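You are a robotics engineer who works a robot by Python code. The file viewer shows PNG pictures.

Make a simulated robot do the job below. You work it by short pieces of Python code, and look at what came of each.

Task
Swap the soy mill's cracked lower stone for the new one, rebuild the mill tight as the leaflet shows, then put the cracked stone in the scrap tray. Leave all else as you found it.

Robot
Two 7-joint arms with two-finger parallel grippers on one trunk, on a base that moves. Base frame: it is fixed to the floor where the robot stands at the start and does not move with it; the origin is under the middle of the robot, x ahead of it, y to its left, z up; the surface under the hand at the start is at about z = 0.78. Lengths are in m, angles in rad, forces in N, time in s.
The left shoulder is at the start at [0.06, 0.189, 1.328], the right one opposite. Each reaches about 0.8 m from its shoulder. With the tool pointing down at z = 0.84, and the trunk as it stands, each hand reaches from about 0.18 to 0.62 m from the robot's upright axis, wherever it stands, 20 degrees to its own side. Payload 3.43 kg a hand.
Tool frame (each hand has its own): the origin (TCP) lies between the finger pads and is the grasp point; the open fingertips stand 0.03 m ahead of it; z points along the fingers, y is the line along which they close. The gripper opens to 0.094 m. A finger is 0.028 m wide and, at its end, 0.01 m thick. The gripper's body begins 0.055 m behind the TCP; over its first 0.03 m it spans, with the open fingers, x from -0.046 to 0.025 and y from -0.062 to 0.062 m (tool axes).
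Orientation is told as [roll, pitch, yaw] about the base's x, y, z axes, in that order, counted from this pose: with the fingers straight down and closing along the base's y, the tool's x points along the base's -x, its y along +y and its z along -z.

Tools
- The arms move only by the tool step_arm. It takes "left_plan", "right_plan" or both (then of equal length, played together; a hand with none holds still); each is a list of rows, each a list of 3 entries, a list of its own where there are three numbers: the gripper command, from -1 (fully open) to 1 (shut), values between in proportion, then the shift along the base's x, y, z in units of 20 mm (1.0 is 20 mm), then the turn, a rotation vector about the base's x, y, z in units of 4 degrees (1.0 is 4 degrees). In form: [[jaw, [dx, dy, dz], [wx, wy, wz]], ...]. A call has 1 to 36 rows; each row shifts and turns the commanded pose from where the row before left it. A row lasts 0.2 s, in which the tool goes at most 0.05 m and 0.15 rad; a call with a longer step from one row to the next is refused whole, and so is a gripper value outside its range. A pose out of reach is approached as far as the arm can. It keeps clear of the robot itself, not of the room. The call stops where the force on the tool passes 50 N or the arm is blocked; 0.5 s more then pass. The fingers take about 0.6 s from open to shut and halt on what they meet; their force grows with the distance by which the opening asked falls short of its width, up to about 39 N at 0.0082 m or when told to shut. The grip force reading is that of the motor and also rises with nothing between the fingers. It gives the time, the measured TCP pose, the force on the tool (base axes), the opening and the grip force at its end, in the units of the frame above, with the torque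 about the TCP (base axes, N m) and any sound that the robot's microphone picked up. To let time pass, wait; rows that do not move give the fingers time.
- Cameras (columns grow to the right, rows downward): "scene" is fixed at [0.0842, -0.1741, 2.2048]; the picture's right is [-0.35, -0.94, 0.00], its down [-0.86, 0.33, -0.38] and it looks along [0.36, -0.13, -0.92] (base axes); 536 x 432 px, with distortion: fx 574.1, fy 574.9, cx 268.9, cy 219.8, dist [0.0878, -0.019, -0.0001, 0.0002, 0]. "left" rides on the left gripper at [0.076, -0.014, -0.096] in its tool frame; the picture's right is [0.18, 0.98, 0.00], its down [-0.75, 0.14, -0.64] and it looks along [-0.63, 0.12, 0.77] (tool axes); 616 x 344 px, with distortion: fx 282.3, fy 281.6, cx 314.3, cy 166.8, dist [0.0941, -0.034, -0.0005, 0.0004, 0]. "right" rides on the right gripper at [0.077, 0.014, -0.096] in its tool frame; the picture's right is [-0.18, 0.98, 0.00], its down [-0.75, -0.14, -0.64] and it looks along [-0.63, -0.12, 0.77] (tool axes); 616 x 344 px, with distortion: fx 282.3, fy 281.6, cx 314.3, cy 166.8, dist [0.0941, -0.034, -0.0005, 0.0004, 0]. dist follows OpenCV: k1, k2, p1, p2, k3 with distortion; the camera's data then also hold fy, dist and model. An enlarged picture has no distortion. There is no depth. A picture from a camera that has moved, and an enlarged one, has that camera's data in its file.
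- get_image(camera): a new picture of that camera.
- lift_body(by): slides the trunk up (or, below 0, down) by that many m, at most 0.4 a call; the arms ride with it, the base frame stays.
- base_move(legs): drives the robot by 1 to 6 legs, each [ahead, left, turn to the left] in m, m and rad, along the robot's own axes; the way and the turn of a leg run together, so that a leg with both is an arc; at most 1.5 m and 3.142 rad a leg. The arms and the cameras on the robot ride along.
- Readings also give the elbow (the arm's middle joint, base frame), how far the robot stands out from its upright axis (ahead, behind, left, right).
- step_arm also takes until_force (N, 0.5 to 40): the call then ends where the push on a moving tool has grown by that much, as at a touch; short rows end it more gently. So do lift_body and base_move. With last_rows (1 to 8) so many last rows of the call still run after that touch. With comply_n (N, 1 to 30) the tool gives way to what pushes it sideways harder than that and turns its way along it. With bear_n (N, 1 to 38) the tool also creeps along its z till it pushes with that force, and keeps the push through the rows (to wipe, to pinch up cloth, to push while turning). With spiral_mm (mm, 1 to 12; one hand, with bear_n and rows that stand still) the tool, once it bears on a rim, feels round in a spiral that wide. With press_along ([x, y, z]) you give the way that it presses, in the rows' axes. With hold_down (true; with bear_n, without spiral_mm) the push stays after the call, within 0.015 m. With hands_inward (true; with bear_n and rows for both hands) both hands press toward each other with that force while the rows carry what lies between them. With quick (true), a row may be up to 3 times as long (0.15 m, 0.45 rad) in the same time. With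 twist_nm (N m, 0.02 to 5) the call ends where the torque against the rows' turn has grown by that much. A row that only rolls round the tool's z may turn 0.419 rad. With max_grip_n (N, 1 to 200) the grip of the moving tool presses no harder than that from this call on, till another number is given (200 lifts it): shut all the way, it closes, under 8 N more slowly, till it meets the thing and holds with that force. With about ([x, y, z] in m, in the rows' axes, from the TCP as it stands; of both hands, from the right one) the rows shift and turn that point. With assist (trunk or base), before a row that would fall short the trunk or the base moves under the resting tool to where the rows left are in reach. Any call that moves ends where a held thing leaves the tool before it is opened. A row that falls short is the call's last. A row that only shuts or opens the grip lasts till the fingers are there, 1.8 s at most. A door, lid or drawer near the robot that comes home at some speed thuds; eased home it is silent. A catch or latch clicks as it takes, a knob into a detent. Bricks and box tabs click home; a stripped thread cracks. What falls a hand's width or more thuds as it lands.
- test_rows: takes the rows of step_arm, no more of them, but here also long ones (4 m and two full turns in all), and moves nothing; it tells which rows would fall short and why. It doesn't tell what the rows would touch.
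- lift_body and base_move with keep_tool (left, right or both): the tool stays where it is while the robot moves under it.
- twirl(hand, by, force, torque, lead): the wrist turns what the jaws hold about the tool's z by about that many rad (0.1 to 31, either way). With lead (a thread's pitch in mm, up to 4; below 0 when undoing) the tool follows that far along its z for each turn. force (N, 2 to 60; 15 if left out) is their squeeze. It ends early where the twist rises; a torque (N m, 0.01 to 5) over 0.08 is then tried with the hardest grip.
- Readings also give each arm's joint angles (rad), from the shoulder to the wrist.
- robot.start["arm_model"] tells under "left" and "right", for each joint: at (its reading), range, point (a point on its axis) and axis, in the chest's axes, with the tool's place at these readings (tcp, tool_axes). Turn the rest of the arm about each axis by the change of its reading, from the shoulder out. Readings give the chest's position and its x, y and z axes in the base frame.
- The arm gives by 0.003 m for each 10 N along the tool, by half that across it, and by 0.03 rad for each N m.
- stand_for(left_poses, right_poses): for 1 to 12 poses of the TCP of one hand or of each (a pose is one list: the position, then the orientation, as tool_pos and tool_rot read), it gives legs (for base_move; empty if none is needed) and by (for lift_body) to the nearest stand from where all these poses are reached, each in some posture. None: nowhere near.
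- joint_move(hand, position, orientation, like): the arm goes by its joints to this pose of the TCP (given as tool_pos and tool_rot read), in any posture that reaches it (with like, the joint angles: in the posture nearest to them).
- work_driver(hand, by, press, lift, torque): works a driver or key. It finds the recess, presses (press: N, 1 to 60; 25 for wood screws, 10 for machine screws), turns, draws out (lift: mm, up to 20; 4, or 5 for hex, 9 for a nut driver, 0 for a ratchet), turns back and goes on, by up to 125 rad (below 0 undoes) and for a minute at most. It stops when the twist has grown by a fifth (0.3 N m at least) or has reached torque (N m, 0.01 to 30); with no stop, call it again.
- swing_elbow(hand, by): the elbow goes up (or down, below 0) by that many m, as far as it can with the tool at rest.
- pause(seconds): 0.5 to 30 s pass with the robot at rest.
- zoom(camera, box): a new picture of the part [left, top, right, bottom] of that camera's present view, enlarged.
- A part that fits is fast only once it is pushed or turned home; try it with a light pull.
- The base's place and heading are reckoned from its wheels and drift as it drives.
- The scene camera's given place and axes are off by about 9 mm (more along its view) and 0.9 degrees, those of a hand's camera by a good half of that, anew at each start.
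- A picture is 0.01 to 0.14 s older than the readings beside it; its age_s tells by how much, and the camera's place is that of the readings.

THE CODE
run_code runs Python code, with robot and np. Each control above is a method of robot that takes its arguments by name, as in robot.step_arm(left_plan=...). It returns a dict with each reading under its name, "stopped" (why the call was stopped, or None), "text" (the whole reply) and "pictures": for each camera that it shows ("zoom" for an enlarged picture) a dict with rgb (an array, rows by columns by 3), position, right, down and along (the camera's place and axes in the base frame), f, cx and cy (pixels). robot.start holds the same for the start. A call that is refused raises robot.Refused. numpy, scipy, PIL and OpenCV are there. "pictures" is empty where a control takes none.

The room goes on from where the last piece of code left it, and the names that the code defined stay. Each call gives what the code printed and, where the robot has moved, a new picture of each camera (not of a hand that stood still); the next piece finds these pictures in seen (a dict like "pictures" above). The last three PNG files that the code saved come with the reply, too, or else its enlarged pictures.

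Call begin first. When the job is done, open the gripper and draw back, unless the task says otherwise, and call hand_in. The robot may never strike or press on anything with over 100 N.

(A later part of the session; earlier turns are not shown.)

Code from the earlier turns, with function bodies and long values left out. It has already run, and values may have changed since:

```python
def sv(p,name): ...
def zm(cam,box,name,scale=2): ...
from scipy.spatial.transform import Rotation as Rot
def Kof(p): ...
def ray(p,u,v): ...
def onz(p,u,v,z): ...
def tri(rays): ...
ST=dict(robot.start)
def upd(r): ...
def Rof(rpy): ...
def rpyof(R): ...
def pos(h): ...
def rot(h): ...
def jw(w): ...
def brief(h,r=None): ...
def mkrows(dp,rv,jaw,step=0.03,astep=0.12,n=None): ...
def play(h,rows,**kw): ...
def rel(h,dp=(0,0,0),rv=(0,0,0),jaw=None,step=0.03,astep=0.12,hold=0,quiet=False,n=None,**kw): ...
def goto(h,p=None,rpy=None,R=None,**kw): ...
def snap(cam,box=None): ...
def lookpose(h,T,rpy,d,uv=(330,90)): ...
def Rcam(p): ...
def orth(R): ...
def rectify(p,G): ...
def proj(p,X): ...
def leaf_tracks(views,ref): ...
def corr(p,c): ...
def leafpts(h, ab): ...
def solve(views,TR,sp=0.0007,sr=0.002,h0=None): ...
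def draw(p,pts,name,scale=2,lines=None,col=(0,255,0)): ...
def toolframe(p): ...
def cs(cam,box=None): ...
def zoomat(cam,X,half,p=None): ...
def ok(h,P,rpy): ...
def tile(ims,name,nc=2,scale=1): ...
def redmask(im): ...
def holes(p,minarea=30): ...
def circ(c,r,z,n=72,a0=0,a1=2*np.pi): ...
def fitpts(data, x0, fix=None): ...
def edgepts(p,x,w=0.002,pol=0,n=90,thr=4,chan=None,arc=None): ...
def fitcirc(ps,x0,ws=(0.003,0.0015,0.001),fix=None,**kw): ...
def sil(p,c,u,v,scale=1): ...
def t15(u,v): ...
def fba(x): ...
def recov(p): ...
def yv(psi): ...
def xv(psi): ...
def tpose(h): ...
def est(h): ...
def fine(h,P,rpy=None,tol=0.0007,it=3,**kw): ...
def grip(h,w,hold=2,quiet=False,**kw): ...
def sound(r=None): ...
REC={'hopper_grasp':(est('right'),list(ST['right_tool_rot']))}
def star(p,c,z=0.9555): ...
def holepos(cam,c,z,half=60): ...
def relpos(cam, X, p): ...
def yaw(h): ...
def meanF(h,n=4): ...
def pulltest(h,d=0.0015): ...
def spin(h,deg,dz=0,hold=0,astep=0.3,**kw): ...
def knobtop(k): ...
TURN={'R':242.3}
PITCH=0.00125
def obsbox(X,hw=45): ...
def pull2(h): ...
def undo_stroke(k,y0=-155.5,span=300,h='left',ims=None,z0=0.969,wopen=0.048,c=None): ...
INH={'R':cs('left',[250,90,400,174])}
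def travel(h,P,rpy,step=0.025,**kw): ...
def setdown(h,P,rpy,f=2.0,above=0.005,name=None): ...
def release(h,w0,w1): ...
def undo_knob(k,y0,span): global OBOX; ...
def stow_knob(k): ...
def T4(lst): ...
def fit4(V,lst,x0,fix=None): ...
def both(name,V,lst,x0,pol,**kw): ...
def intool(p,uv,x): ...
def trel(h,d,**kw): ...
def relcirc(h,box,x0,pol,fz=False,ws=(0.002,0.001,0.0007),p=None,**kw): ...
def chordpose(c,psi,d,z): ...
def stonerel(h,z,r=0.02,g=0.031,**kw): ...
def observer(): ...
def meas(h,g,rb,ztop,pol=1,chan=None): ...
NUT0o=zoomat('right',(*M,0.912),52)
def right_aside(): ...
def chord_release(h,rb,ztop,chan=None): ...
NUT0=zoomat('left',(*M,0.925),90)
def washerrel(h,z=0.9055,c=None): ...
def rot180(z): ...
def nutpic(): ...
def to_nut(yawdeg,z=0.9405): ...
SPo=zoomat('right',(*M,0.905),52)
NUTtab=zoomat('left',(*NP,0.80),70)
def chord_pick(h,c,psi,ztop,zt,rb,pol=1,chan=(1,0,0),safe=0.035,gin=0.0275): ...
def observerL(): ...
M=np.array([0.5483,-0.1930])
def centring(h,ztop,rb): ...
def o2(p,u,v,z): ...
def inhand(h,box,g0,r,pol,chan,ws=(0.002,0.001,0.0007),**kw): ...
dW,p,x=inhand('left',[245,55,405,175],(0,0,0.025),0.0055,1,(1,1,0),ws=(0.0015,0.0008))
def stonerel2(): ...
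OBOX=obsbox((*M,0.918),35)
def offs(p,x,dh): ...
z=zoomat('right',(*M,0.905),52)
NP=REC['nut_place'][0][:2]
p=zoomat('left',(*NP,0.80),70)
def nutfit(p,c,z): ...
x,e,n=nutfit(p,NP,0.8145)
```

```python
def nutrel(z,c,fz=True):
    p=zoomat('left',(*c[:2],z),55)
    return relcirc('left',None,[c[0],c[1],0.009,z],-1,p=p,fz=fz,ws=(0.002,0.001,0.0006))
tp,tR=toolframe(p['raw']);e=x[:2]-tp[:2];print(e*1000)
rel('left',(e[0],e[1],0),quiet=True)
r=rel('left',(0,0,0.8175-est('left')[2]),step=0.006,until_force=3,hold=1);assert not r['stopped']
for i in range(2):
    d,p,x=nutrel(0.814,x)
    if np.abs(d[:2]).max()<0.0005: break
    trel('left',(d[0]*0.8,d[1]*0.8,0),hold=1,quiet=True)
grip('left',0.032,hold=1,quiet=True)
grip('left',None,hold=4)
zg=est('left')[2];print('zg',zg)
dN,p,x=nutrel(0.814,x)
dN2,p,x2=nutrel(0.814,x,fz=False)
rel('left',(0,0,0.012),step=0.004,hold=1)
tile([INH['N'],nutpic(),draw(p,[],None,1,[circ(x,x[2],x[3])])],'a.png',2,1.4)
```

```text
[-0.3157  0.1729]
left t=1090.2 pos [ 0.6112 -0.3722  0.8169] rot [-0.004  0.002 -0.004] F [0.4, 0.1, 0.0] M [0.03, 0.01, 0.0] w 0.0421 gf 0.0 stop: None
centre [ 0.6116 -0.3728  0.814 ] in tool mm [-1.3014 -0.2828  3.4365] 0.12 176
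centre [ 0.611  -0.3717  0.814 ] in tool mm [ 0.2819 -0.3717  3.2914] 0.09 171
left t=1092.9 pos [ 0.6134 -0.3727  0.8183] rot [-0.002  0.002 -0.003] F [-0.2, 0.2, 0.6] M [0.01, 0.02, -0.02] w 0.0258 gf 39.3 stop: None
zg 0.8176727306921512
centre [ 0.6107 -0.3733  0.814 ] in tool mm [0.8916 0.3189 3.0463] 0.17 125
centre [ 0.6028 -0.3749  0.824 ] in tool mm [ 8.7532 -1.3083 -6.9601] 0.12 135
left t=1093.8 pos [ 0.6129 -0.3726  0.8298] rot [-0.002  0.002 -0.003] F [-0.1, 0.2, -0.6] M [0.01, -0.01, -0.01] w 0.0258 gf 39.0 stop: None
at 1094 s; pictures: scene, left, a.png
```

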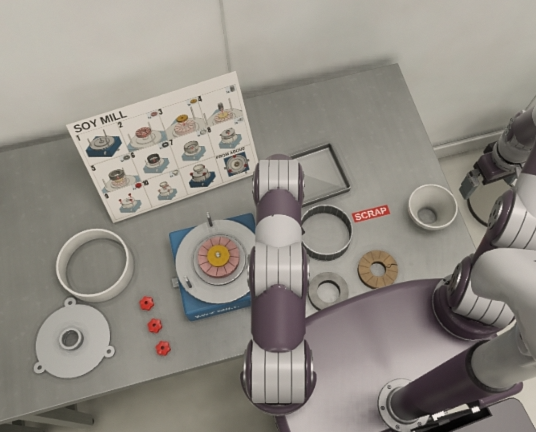

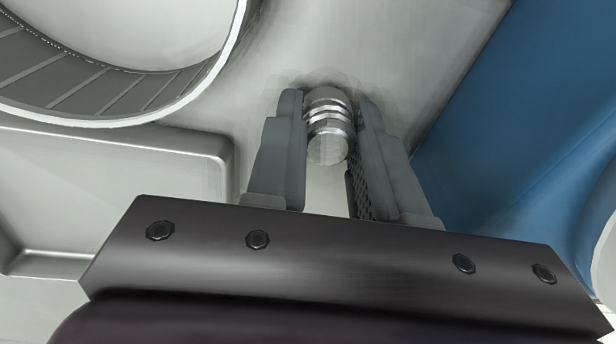

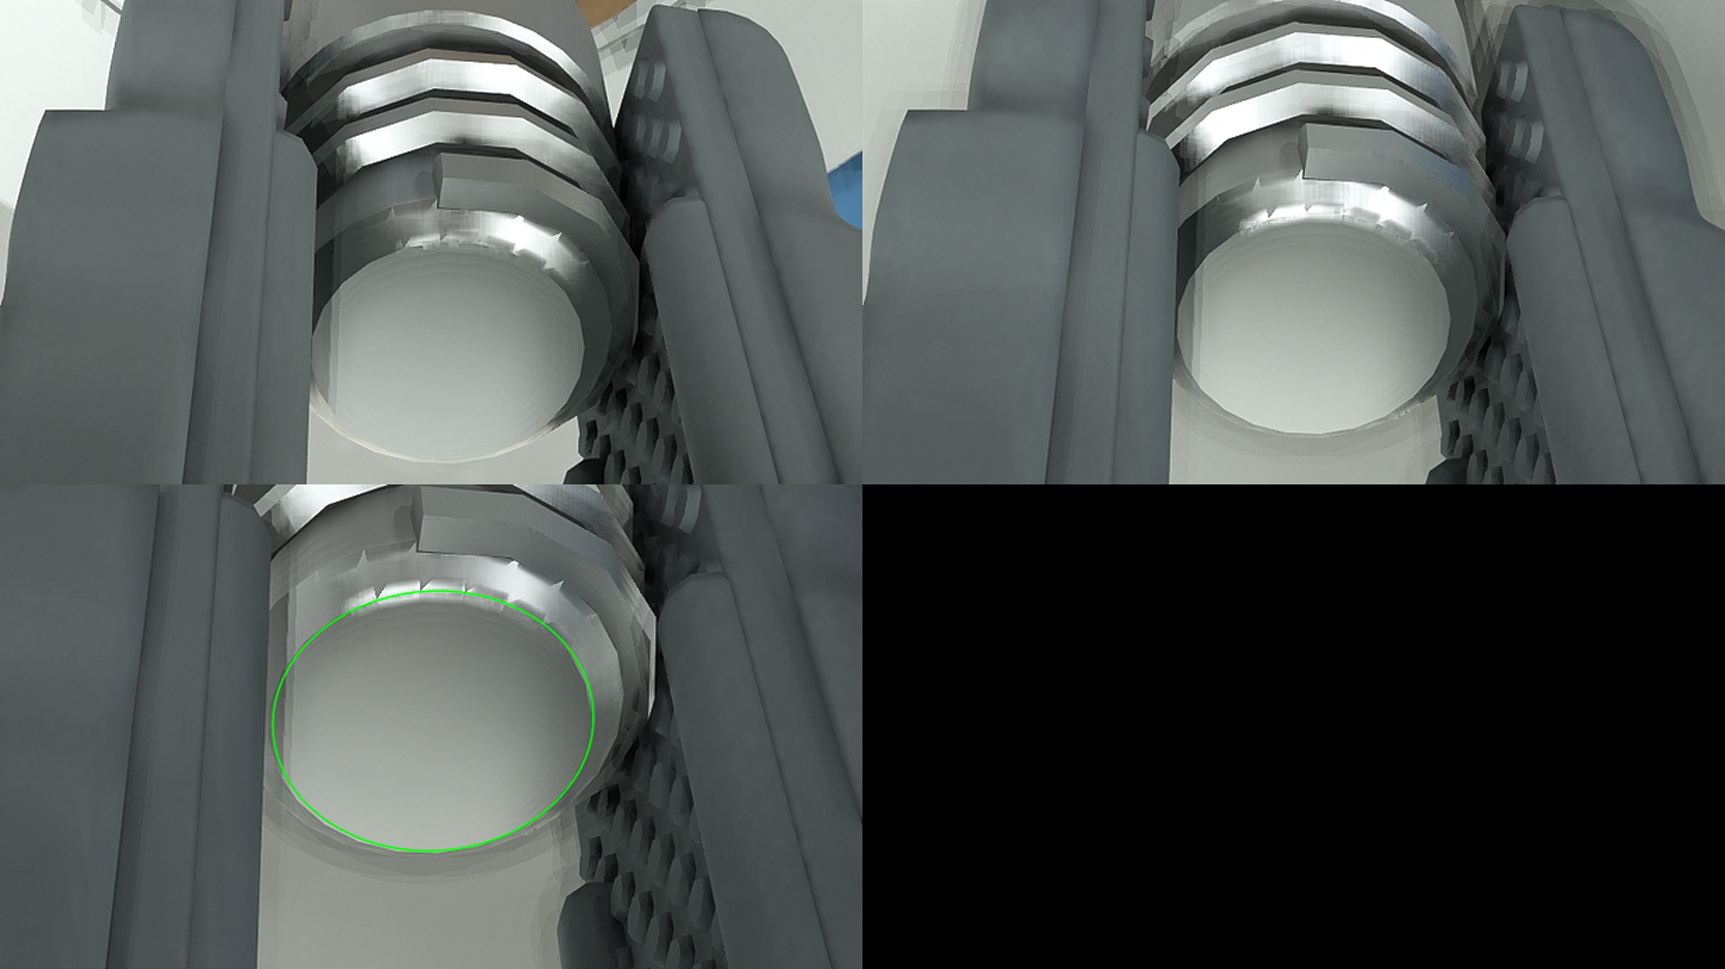

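```python
rel('left',(0,0,1.02-pos('left')[2]),step=0.02,quiet=True)
travel('left',(*M,1.02),(0,0,0))
observer()
pa=np.radians(100)
travel('left',(*M,0.975),(0,0,pa),step=0.015)
dN=np.array([0.0005,0.0001,0.0375])
fine('left',(M[0],M[1]+0.0005,0.9585),(0,0,pa))
def washer_true(h='left'):
    p=zoomat(h,(*M,0.9055),75)
    return relcirc(h,None,[*M,0.0268,0.9055],-1,p=p,chan=(0,1,-1),ws=(0.003,0.0015,0.001,0.0006))
d,p,x=washer_true();e=offs(p,x,dN);print(e*1000)
d,p2,x2=stonerel2();e2=offs(p2,x2,dN);print(e2*1000)
OBOX=obsbox((*M,0.922),35)
tile([draw(p,[],None,1,[circ(x,0.0268,x[3])]),cs('right',OBOX)],'a.png',1,2)
```

```text
[ 0.4551 -0.4614  1.0269]
right t=1101.5 pos [ 0.4565 -0.4606  1.027 ] rot [-0.002 -0.795  1.354] F [-0.9, -0.4, -0.3] M [0.01, 0.01, -0.01] w 0.0943 gf 0.2 stop: None
[0.037, -0.063, 1.168, 1.911, 1.634, 0.78, -2.971]
fine left err mm [ 0.5994 -0.0835  0.1243] rot [0.002, 0.001, 1.742] F [-0.7, 0.7, -0.7] j [0.073, 0.634, 0.374, 1.904, -0.003, 0.229, 1.67]
centre [ 0.5482 -0.1925  0.9035] in tool mm [-0.3291  0.2342 54.5582] 0.08 58
[-0.3197  0.7417]
centre [ 0.5493 -0.1935  0.8967] in tool mm [ 0.9066 -0.6818 61.3919] 0.09 94
[ 0.7731 -0.3425]
at 1107 s; pictures: scene, right, left, a.png
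```

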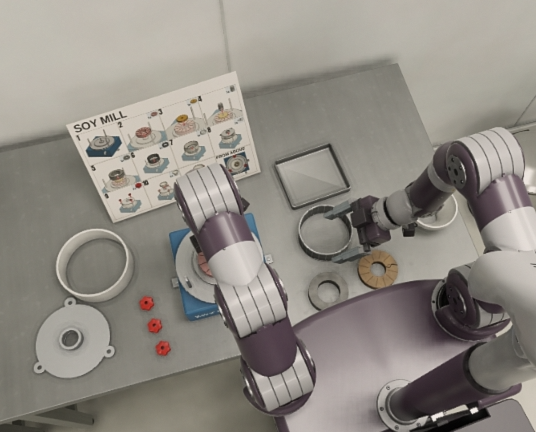

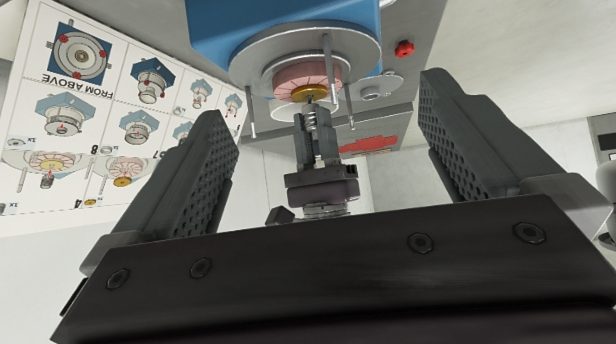

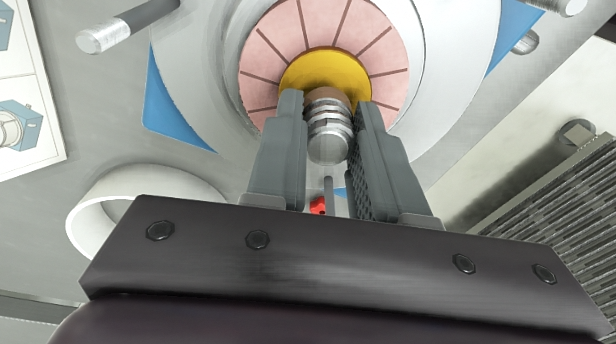

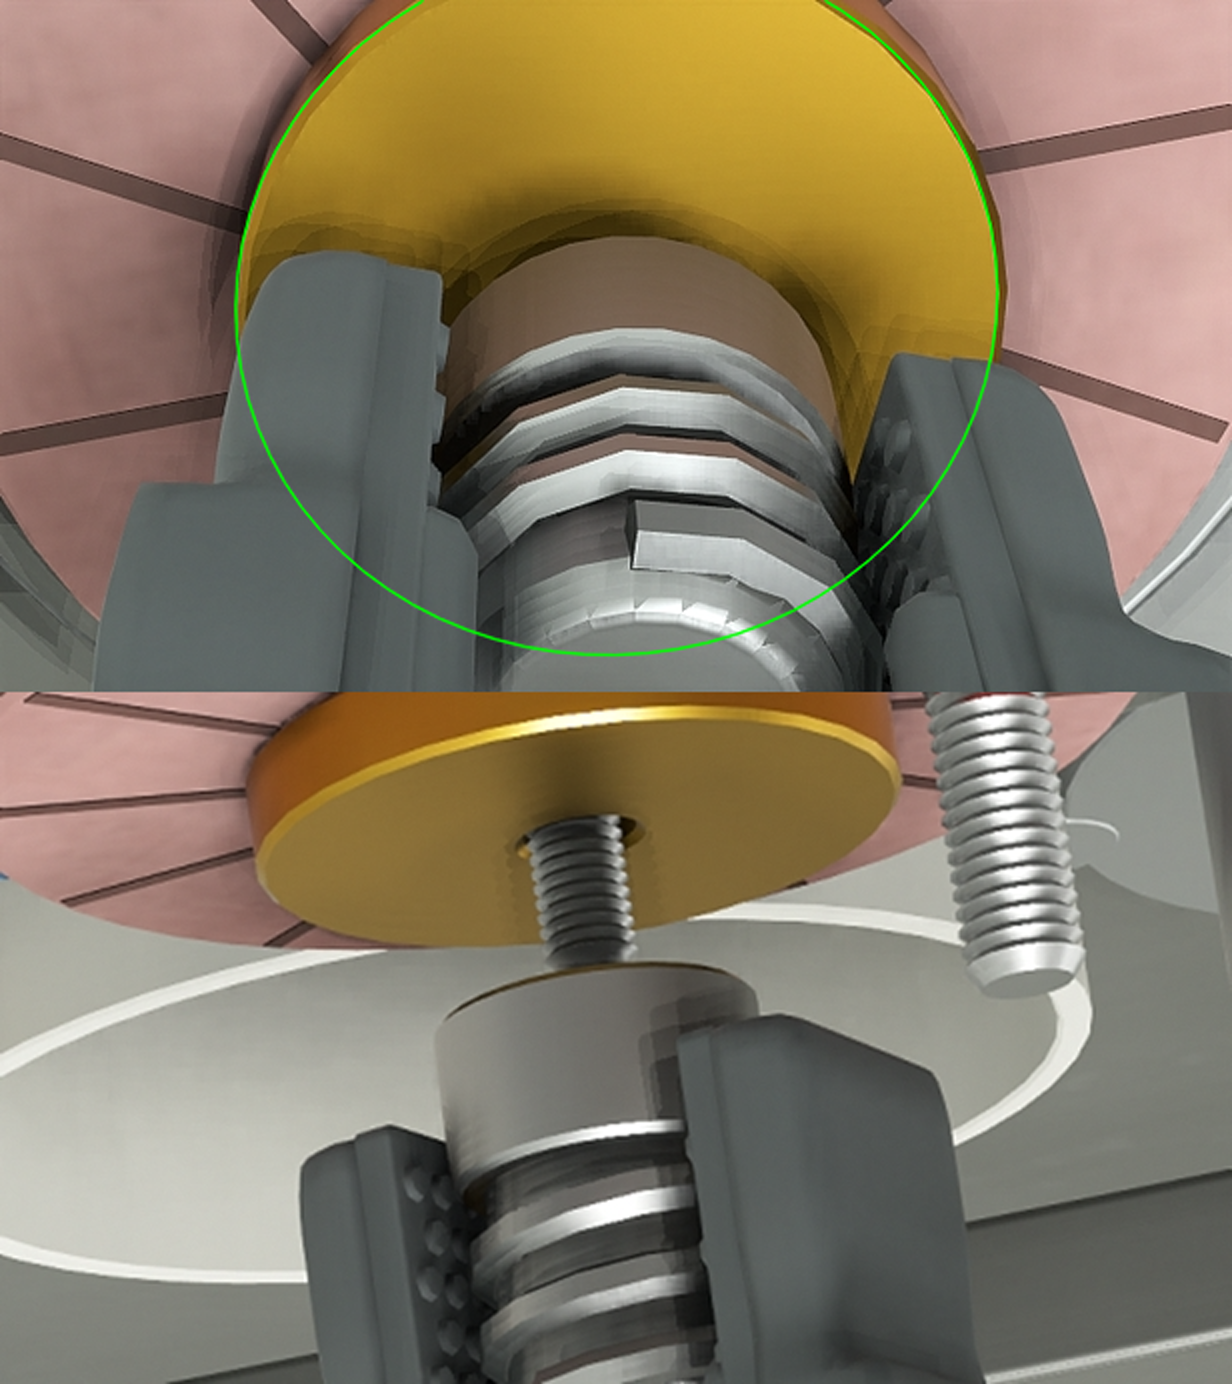

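```python
r=rel('left',(0,0,-0.014),step=0.001,until_force=3)
print(meanF('left'),est('left'),sound()[1:])
a=cs('right',OBOX);sv(a,'a.png')
```

```text
left t=1108.3 pos [ 0.5492 -0.1929  0.9549] rot [0.001 0.    1.742] F [-0.6, 1.4, 0.3] M [0.01, -0.01, -0.04] w 0.0258 gf 38.8 stop: stopped in row 5 (left hand): the force on the tool changed by as much as was asked; the commanded pose now lies on the row's line, as far along as the tool got
(array([ 1.3,  1.1, -0.8]), array([ 0.04, -0.05,  0.02])) [ 0.5483 -0.1933  0.9551] []
at 1109 s; pictures: scene, left, a.png
```

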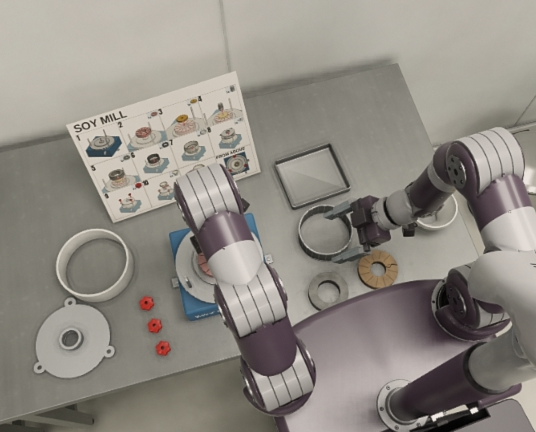

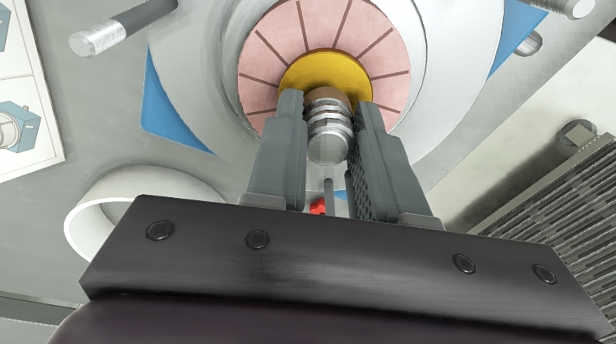

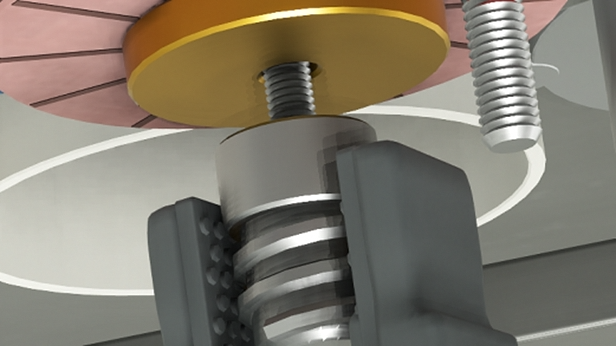

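```python
rel('left',(0.0002,0.0008,0.0005),hold=2)
r=rel('left',(0,0,-0.011),step=0.001,until_force=4)
print(meanF('left'),est('left'),sound()[1:])
a=cs('right',OBOX);sv(a,'a.png')
```

```text
left t=1109.9 pos [ 0.5492 -0.1924  0.9546] rot [0.002 0.001 1.742] F [-0.2, 0.8, -1.2] M [-0.02, -0.01, -0.01] w 0.0258 gf 39.2 stop: None
left t=1111.2 pos [ 0.5496 -0.1925  0.9545] rot [0.001 0.    1.742] F [-0.1, 1.8, 0.2] M [0.04, -0.03, 0.01] w 0.0258 gf 38.8 stop: stopped in row 4 (left hand): the force on the tool changed by as much as was asked; the commanded pose now lies on the row's line, as far along as the tool got
(array([0.7, 2.2, 0.2]), array([ 0.03,  0.  , -0.02])) [ 0.5486 -0.1929  0.9547] []
at 1112 s; pictures: scene, a.png
```

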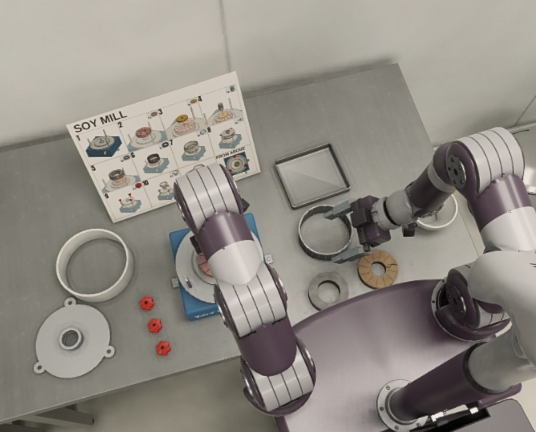

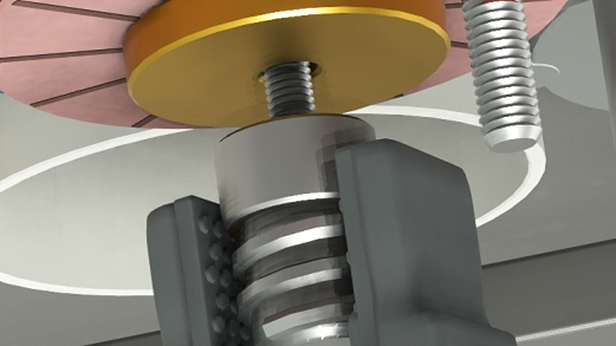

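```python
r=upd(robot.step_arm(left_plan=[[1.0,[0,0,0],[0,0,0]]]*5,bear_n=6,spiral_mm=2.5));brief('left');print(sound())
print(meanF('left'),est('left'))
tile([cs('right',OBOX),nutpic()],'a.png',2,1.4)
```

```text
left t=1114.9 pos [ 0.5485 -0.1923  0.9462] rot [0.002 0.    1.742] F [0.3, -0.8, -0.1] M [-0.02, -0.05, 0.03] w 0.0258 gf 39.1 stop: stopped in row 5 (left hand): it sank and bears again, or is held from two sides; the commanded pose is now the measured one
["left joints allow a turn about the tool's z of: [4.712, -1.222]", 'the left tool went since the first touch: [-0.0003, 0.0008, -0.0074]', 'stopped in row 5 (left hand): it sank and bears again, or is held from two sides; the commanded pose is now the measured one']
(array([-0.1, -1. , -0.8]), array([-0.07,  0.  ,  0.01])) [ 0.5488 -0.1917  0.9467]
at 1116 s; pictures: scene, left, a.png
```

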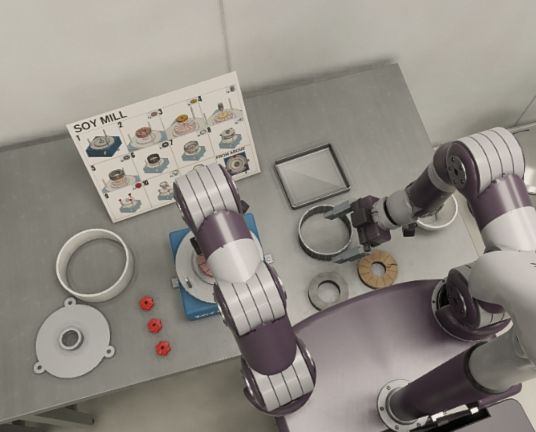

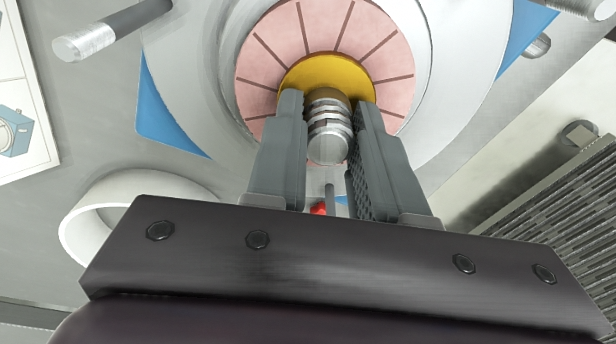

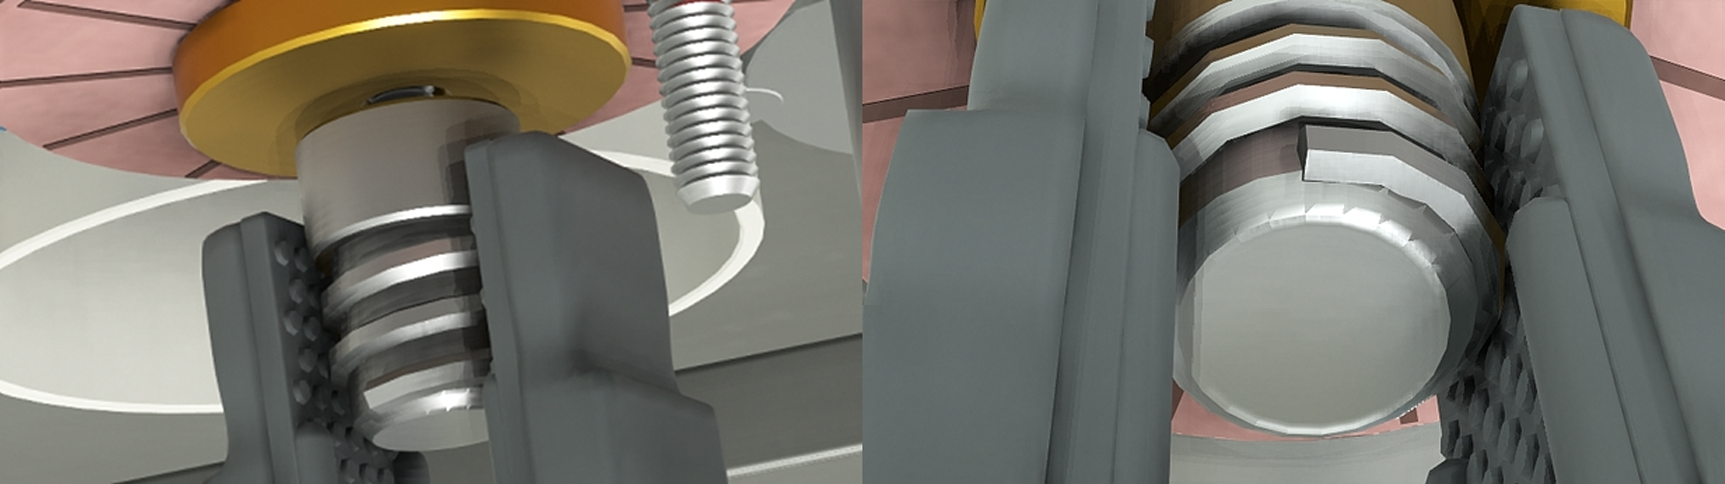

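```python
rel('left',(0,0,-0.001),hold=3)
r=spin('left',60,hold=2);brief('left')
r=spin('left',-300,-PITCH*300/360,hold=3,twist_nm=0.25);brief('left');print(sound()[1:])
TURN['Nin']=300
ims=[cs('right',OBOX)]
free,f,d=pull2('left');print('free',free,f)
rel('left',(0,0,-d),hold=2)
ims.append(cs('right',OBOX));tile(ims,'a.png',2,1.4)
```

```text
left t=1116.6 pos [ 0.5485 -0.1923  0.9462] rot [0.002 0.    1.742] F [0.2, -1.4, 2.3] M [-0.05, -0.03, -0.01] w 0.0258 gf 38.6 stop: None
left t=1117.9 pos [ 0.5469 -0.1918  0.9466] rot [ 0.002 -0.006  2.78 ] F [-3.0, -1.0, 2.4] M [0.09, -0.02, -0.37] w 0.0261 gf 38.7 stop: None
left t=1126.5 pos [ 0.5477 -0.1947  0.9457] rot [ 0.    -0.01  -2.451] F [-1.2, -8.0, -2.2] M [-0.34, 0.01, 0.06] w 0.0265 gf 39.0 stop: None
[]
free False [-8.5]
left t=1128.3 pos [ 0.5476 -0.1947  0.9457] rot [ 0.    -0.008 -2.449] F [-0.7, -6.2, -3.6] M [-0.3, -0.01, 0.03] w 0.0265 gf 38.8 stop: None
at 1128 s; pictures: scene, left, a.png
```

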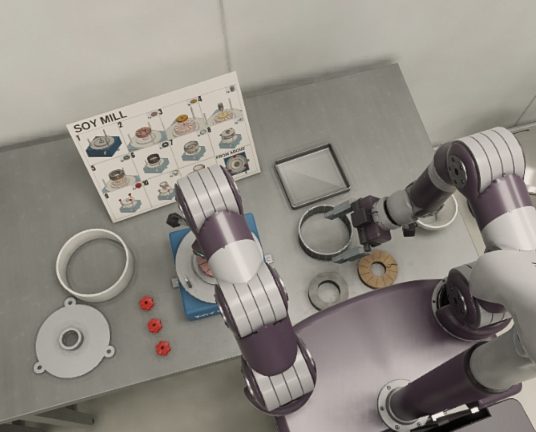

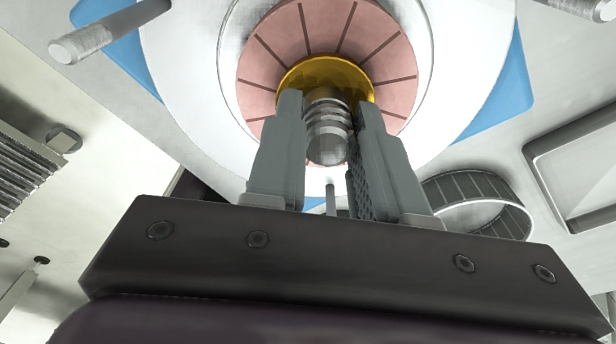

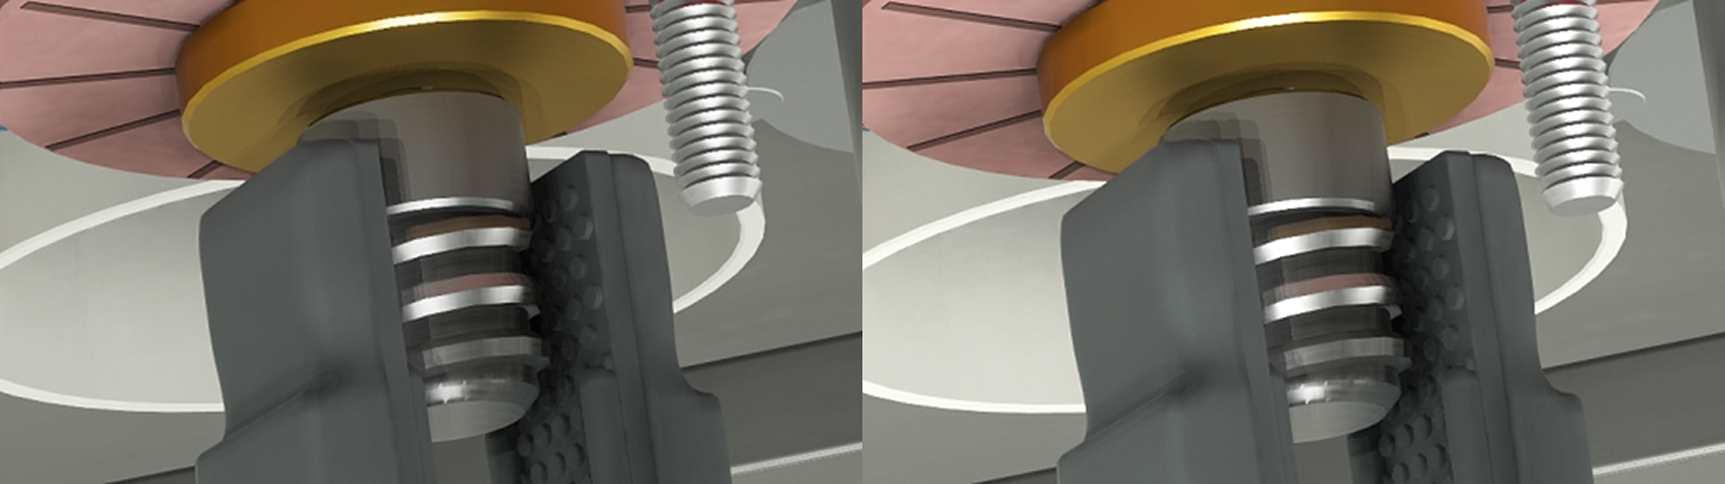

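```python
def do_stroke(c,zt,y0,span,wopen,h='left',ims=None,tw=0.15,astep=0.14):
    grip(h,wopen,hold=1,quiet=True)
    back=(y0-np.degrees(yaw(h)))%360
    if back>345: back-=360
    e=np.array([*c,zt])-est(h);rel(h,e*[0.6,0.6,1],quiet=True)
    spin(h,back,hold=1)
    e=np.array([*c,zt])-est(h);rv=Rot.from_matrix(Rof((0,0,np.radians(y0)))@rot(h).T).as_rotvec()
    if np.abs(e).max()>0.0006 or np.abs(rv).max()>0.004: rel(h,e*0.8,rv*0.8,hold=1,quiet=True)
    if ims is not None: ims.append(cs('right',OBOX))
    grip(h,None,hold=3,quiet=True);w0=ST[h+'_grip_width'];y1=np.degrees(yaw(h))
    r=rel(h,(0,0,-PITCH*span/360),rv=(0,0,-np.radians(span)),astep=astep,hold=2,quiet=True,twist_nm=tw)
    turned=(y1-np.degrees(yaw(h)))%360
    print('turned %.1f'%turned,'yaw %.1f'%np.degrees(yaw(h)),pos(h),ST[h+'_force'],ST[h+'_moment'],w0,ST[h+'_grip_width'],sound()[1:])
    return turned,r['stopped']
ims=[]
for s_ in range(4):
    t,stp=do_stroke(M,0.9452-TURN['Nin']/360*PITCH,160,300,0.04,ims=ims);TURN['Nin']+=t
    if stp: break
print(TURN['Nin'])
ims.append(cs('right',OBOX));ims.append(nutpic());tile(ims,'a.png',3)
```

```text
turned 299.9 yaw -140.0 [ 0.5494 -0.1945  0.9425] [1.8, -5.8, 0.1] [-0.01, -0.05, 0.01] 0.0256 0.0256 []
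turned 299.9 yaw -140.0 [ 0.549  -0.194   0.9421] [0.6, -5.8, 0.0] [0.04, -0.17, 0.02] 0.0259 0.0259 []
left t=1174.3 pos [ 0.551  -0.1935  0.94  ] rot [-0.004 -0.002 -0.324] F [-0.1, -1.5, -1.2] M [-0.05, -0.11, -0.14] w 0.0264 gf 38.6 stop: stopped in row 24 (left hand): the torque grew by the amount asked; the commanded pose is now the measured one
turned 178.1 yaw -18.6 [ 0.551  -0.1935  0.94  ] [-0.1, -1.5, -1.2] [-0.05, -0.11, -0.14] 0.0264 0.0264 ['stopped in row 24 (left hand): the torque grew by the amount asked; the commanded pose is now the measured one']
1077.9620942286317
at 1174 s; pictures: scene, left, a.png
```

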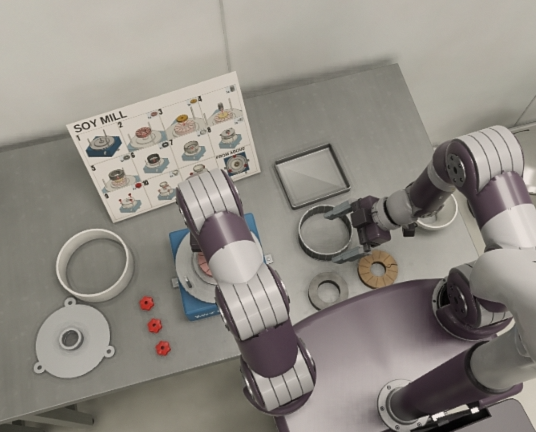

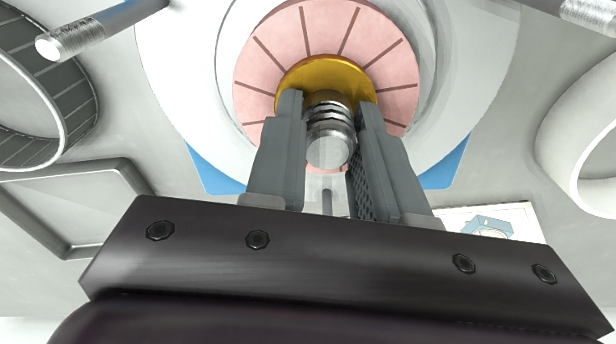

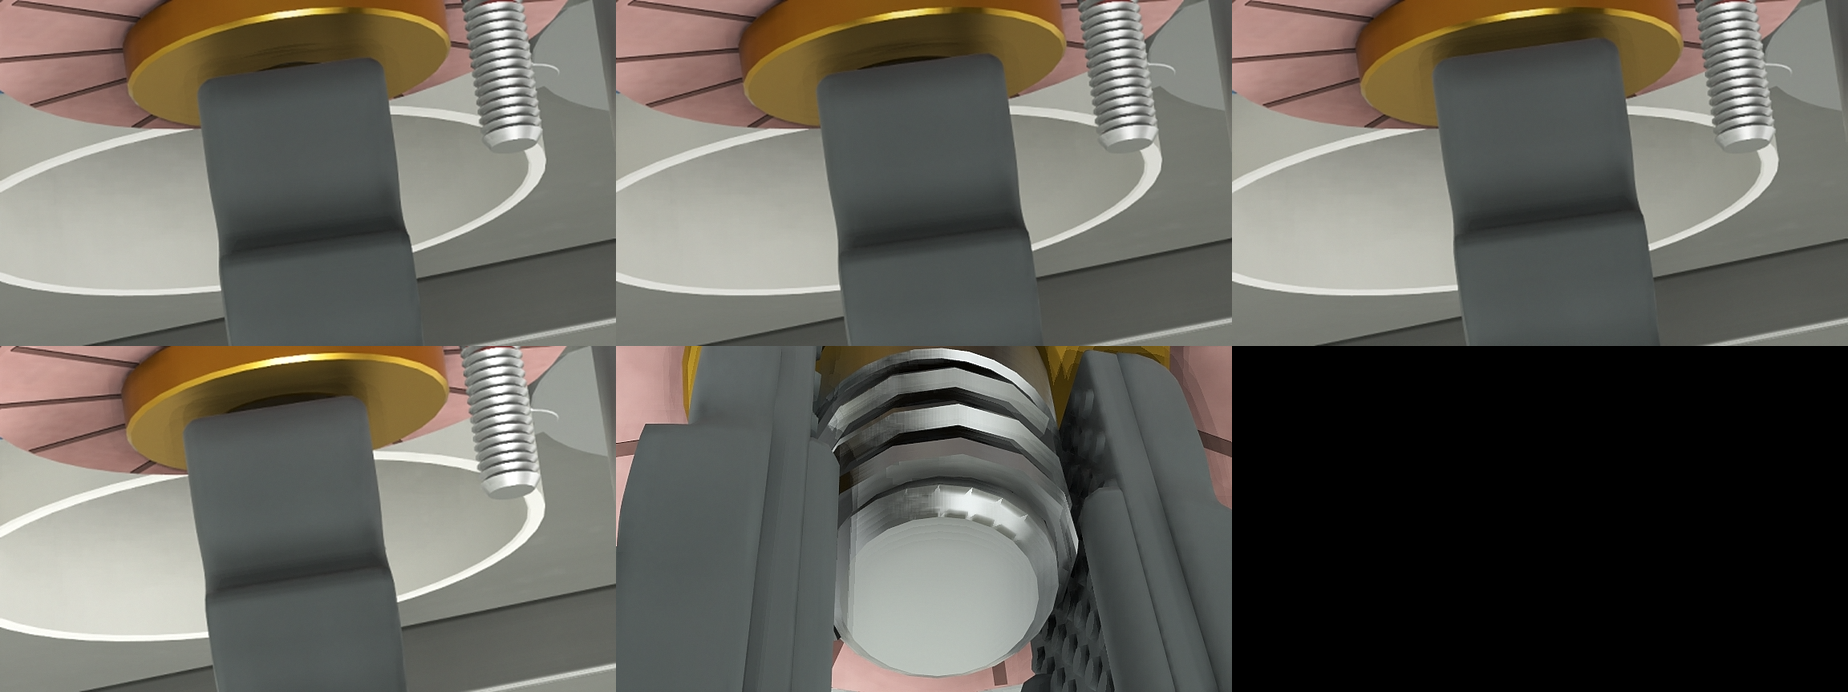

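```python
grip('left',0.04,hold=1,quiet=True)
spin('left',30-np.degrees(yaw('left')),hold=1)
fine('left',(*M,0.9415),(0,0,np.radians(30)),it=2)
ims=[nutpic()]
grip('left',None,hold=4)
for i in range(10):
    r=rel('left',rv=(0,0,-np.radians(1.5 if i<4 else 5)),hold=3,quiet=True)
    print(i,round(np.degrees(ST['left_tool_rot'][2]),1),ST['left_force'],ST['left_moment'],ST['left_grip_width'],sound()[1:])
grip('left',0.04,hold=1,quiet=True)
spin('left',30-np.degrees(yaw('left')),hold=1)
ims.append(nutpic())
tile(ims,'a.png',2,1.4)
```

```text
fine left err mm [ 0.3249  0.1135 -0.1704] rot [0.002, 0.004, 0.523] F [0.0, 0.6, 0.0] j [0.073, 0.583, 0.599, 1.733, -0.003, 0.23, 0.452]
left t=1178.6 pos [ 0.5488 -0.1933  0.9414] rot [0.002 0.004 0.523] F [1.3, -2.0, -0.5] M [-0.02, 0.27, 0.02] w 0.0264 gf 38.7 stop: None
0 28.5 [-2.7, -0.8, -0.6] [0.05, -0.28, 0.17] 0.0264 []
1 27.3 [-3.4, -0.4, 1.1] [0.01, 0.05, 0.13] 0.0264 []
2 26.1 [-3.6, -1.2, 0.9] [0.02, -0.09, 0.15] 0.0264 []
3 24.4 [-4.4, -0.4, -0.8] [0.01, -0.32, 0.17] 0.0264 []
4 19.3 [-3.4, -0.5, 0.8] [0.02, 0.09, 0.21] 0.0264 []
5 14.4 [-3.3, -1.1, 0.5] [-0.05, 0.07, 0.23] 0.0264 []
6 9.7 [-4.3, -0.6, -0.1] [-0.01, -0.2, 0.25] 0.0264 []
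7 4.5 [-0.8, -1.4, 0.6] [0.07, 0.1, 0.32] 0.0264 []
8 -0.3 [-0.6, -1.2, 2.7] [-0.08, 0.18, 0.35] 0.0264 []
9 -5.4 [0.4, -2.2, -0.2] [0.05, -0.05, 0.32] 0.0264 []
at 1190 s; pictures: scene, left, a.png
```

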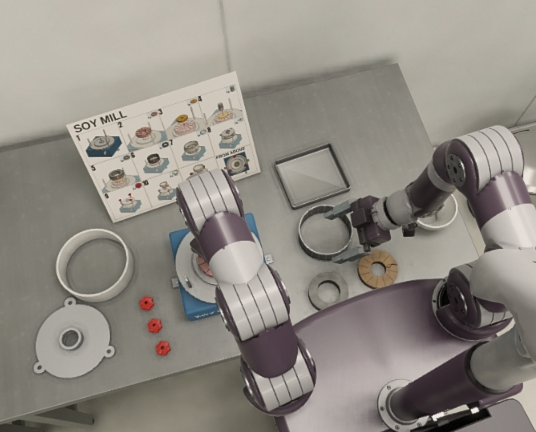

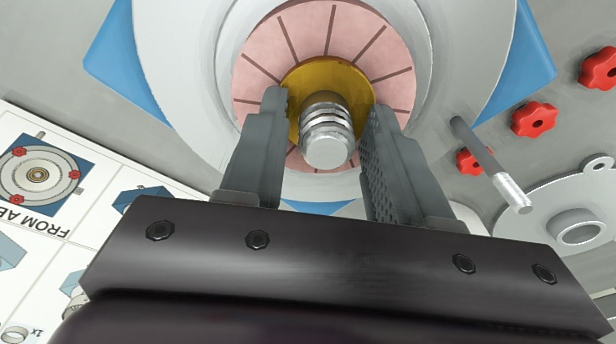

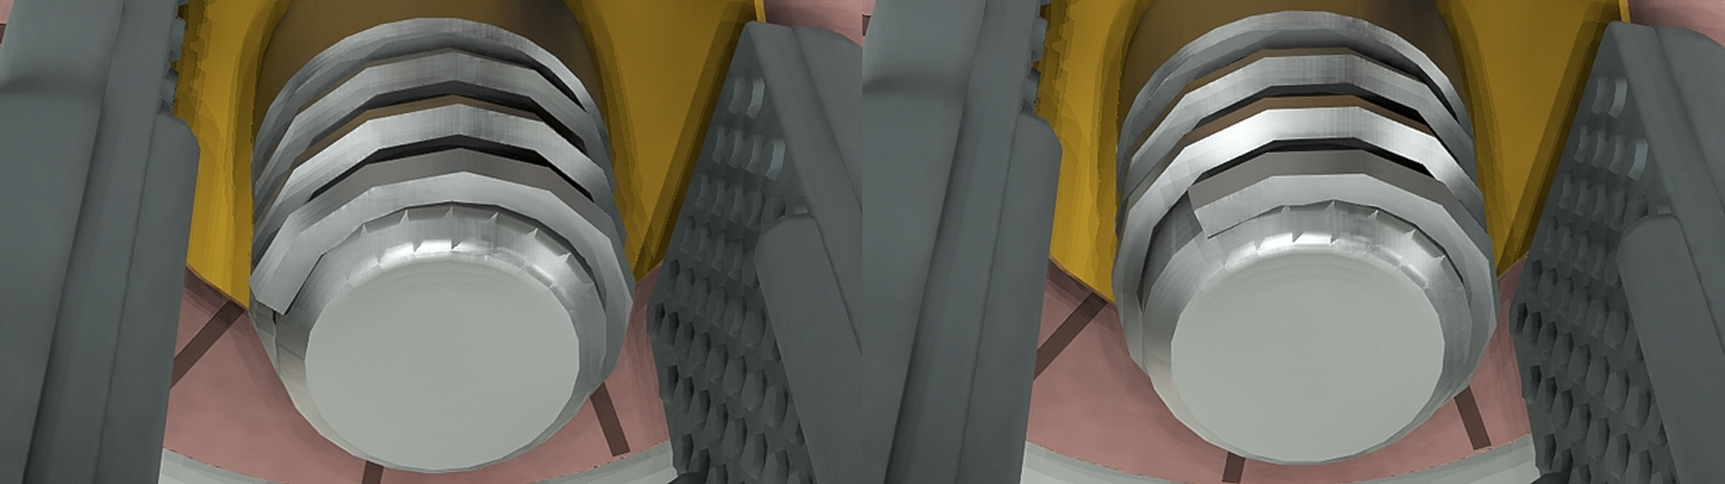

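```python
grip('left',None,hold=4)
for i in range(12):
    r=rel('left',rv=(0,0,-np.radians(5)),hold=3,quiet=True)
    print(i,round(np.degrees(ST['left_tool_rot'][2]),1),ST['left_force'],ST['left_moment'],ST['left_grip_width'],sound()[1:])
    if ST['left_moment'][2]>0.62 or sound()[1:]: break
grip('left',0.04,hold=1,quiet=True)
spin('left',30-np.degrees(yaw('left')),hold=1)
ims.append(nutpic())
tile(ims[1:],'a.png',2,1.4)
```

```text
left t=1190.9 pos [ 0.549  -0.1924  0.9424] rot [0.006 0.001 0.529] F [0.6, -2.3, -0.8] M [-0.06, -0.14, 0.03] w 0.026 gf 38.7 stop: None
0 25.8 [-0.6, -2.1, -0.2] [-0.11, -0.22, 0.3] 0.0262 []
1 20.5 [-0.5, -2.0, 1.0] [-0.05, 0.07, 0.33] 0.0262 []
2 15.8 [-0.8, -1.9, 0.4] [-0.03, -0.18, 0.39] 0.0262 []
3 10.5 [0.3, -2.0, 0.7] [0.03, -0.15, 0.38] 0.0261 []
4 5.7 [0.8, -1.4, -0.2] [-0.06, 0.04, 0.36] 0.0261 []
5 0.7 [0.8, -4.2, 0.6] [-0.02, -0.11, 0.37] 0.026 []
6 -4.3 [1.1, -1.8, -0.4] [0.04, -0.02, 0.32] 0.026 []
7 -9.5 [0.0, -1.5, 0.3] [0.04, -0.09, 0.24] 0.0259 []
8 -14.5 [0.7, -1.8, -0.7] [0.02, -0.02, 0.34] 0.0257 []
9 -19.0 [-0.2, -1.6, 3.0] [0.05, 0.02, 0.48] 0.0258 []
10 -24.2 [-0.2, -2.0, 0.7] [-0.02, -0.06, 0.46] 0.0258 []
11 -29.2 [2.3, -2.4, 0.1] [0.05, -0.15, 0.43] 0.0258 []
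at 1204 s; pictures: scene, a.png
```

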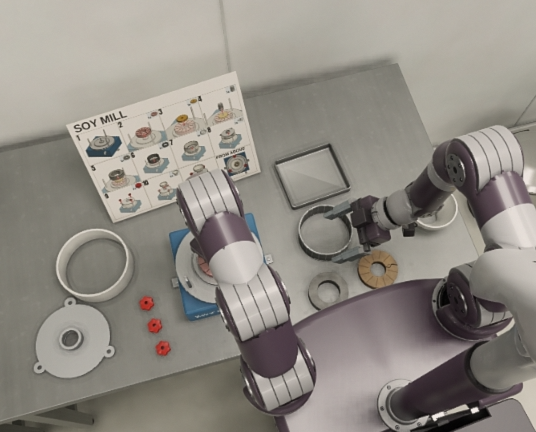

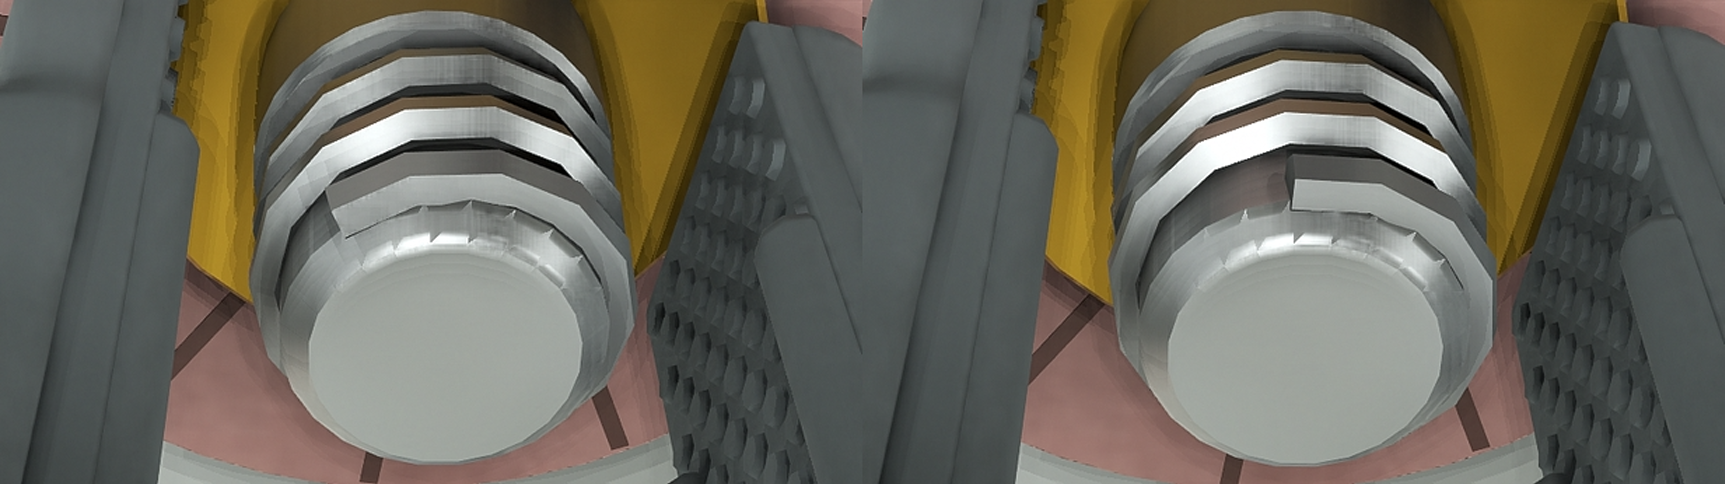

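```python
grip('left',None,hold=4)
for i in range(8):
    r=rel('left',rv=(0,0,-np.radians(4)),hold=2,quiet=True)
    print(i,round(np.degrees(ST['left_tool_rot'][2]),1),ST['left_force'],ST['left_moment'],ST['left_grip_width'],sound()[1:])
    if ST['left_moment'][2]>0.65 or sound()[1:]: break
grip('left',0.04,hold=1,quiet=True)
spin('left',30-np.degrees(yaw('left')),hold=1)
ims.append(nutpic())
tile(ims[2:],'a.png',2,1.4)
```

```text
left t=1205.4 pos [ 0.551  -0.193   0.9422] rot [0.005 0.002 0.524] F [0.1, -0.1, 0.2] M [-0.01, -0.15, 0.03] w 0.0255 gf 39.0 stop: None
0 27.0 [0.5, -0.6, 2.3] [-0.09, -0.15, 0.6] 0.0254 []
1 23.4 [0.3, -2.2, 0.1] [-0.05, 0.03, 0.61] 0.0254 []
2 19.3 [1.4, -0.2, 0.4] [-0.03, 0.02, 0.63] 0.0254 []
3 15.5 [3.1, -3.0, 0.3] [-0.05, 0.0, 0.69] 0.0254 []
at 1210 s; pictures: scene, a.png
```

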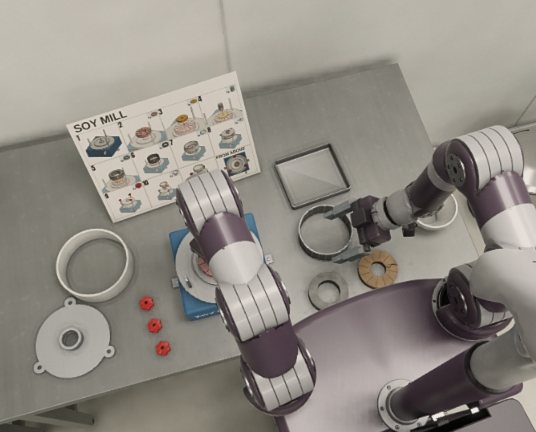

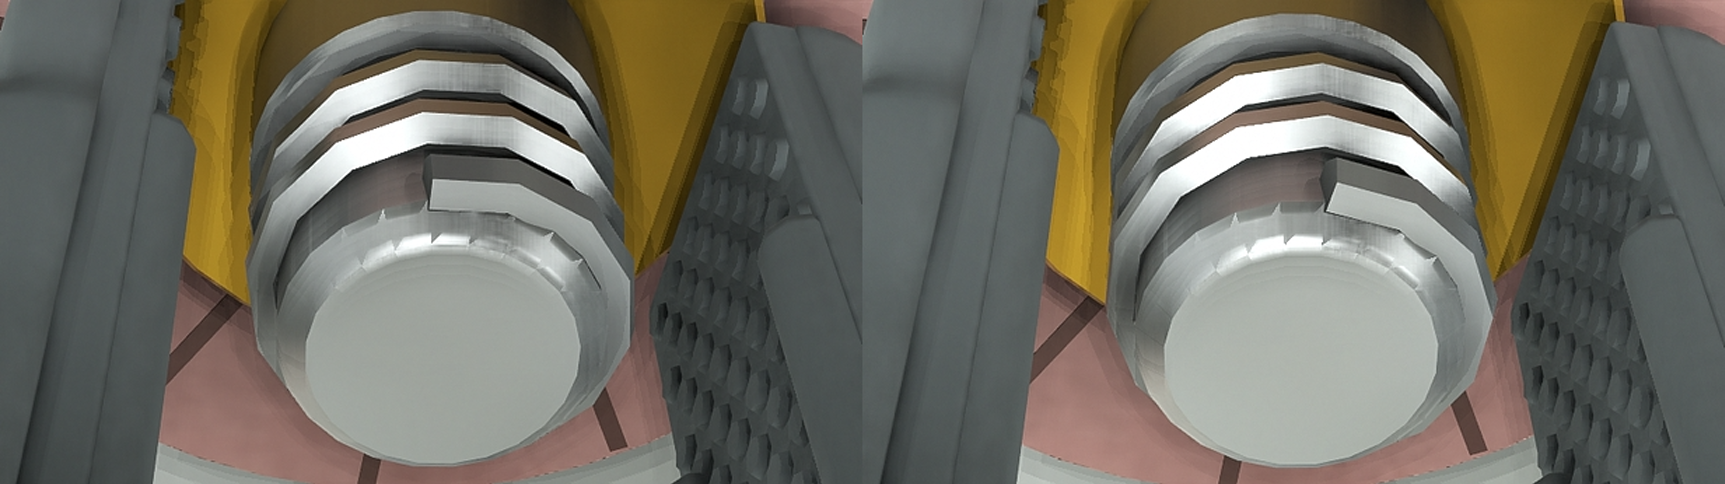

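```python
spin('left',16-np.degrees(yaw('left')),hold=1)
grip('left',None,hold=4)
for i in range(7):
    r=rel('left',rv=(0,0,-np.radians(3)),hold=2,quiet=True)
    print(i,round(np.degrees(ST['left_tool_rot'][2]),1),ST['left_force'],ST['left_moment'],ST['left_grip_width'],sound()[1:])
    if ST['left_moment'][2]>0.8 or sound()[1:]: break
grip('left',0.04,hold=1,quiet=True)
spin('left',30-np.degrees(yaw('left')),hold=1)
ims.append(nutpic())
rel('left',(0,0,1.02-pos('left')[2]),step=0.015,quiet=True)
z=zoomat('right',(*M,0.912),52)
tile(ims[3:]+[NUT0o,z],'a.png',2,1.4)
```

```text
left t=1211.8 pos [ 0.5492 -0.1931  0.9413] rot [0.008 0.001 0.281] F [0.4, -2.5, 0.0] M [-0.14, -0.09, 0.03] w 0.0258 gf 38.7 stop: None
0 14.3 [3.5, -3.1, 0.3] [-0.01, -0.01, 0.64] 0.0258 []
1 11.3 [0.5, -1.3, 1.2] [-0.01, -0.04, 0.69] 0.0258 []
2 8.1 [1.9, -3.4, -0.1] [-0.03, -0.09, 0.49] 0.0258 []
3 4.8 [1.3, -3.3, 0.7] [-0.05, 0.03, 0.44] 0.0262 []
4 1.6 [3.4, -3.2, 0.3] [0.03, -0.01, 0.41] 0.026 []
5 -1.5 [2.7, -3.3, -0.2] [0.01, -0.04, 0.4] 0.026 []
6 -4.4 [0.0, -5.3, 0.0] [-0.02, -0.01, 0.41] 0.0261 []
at 1221 s; pictures: scene, left, a.png
```

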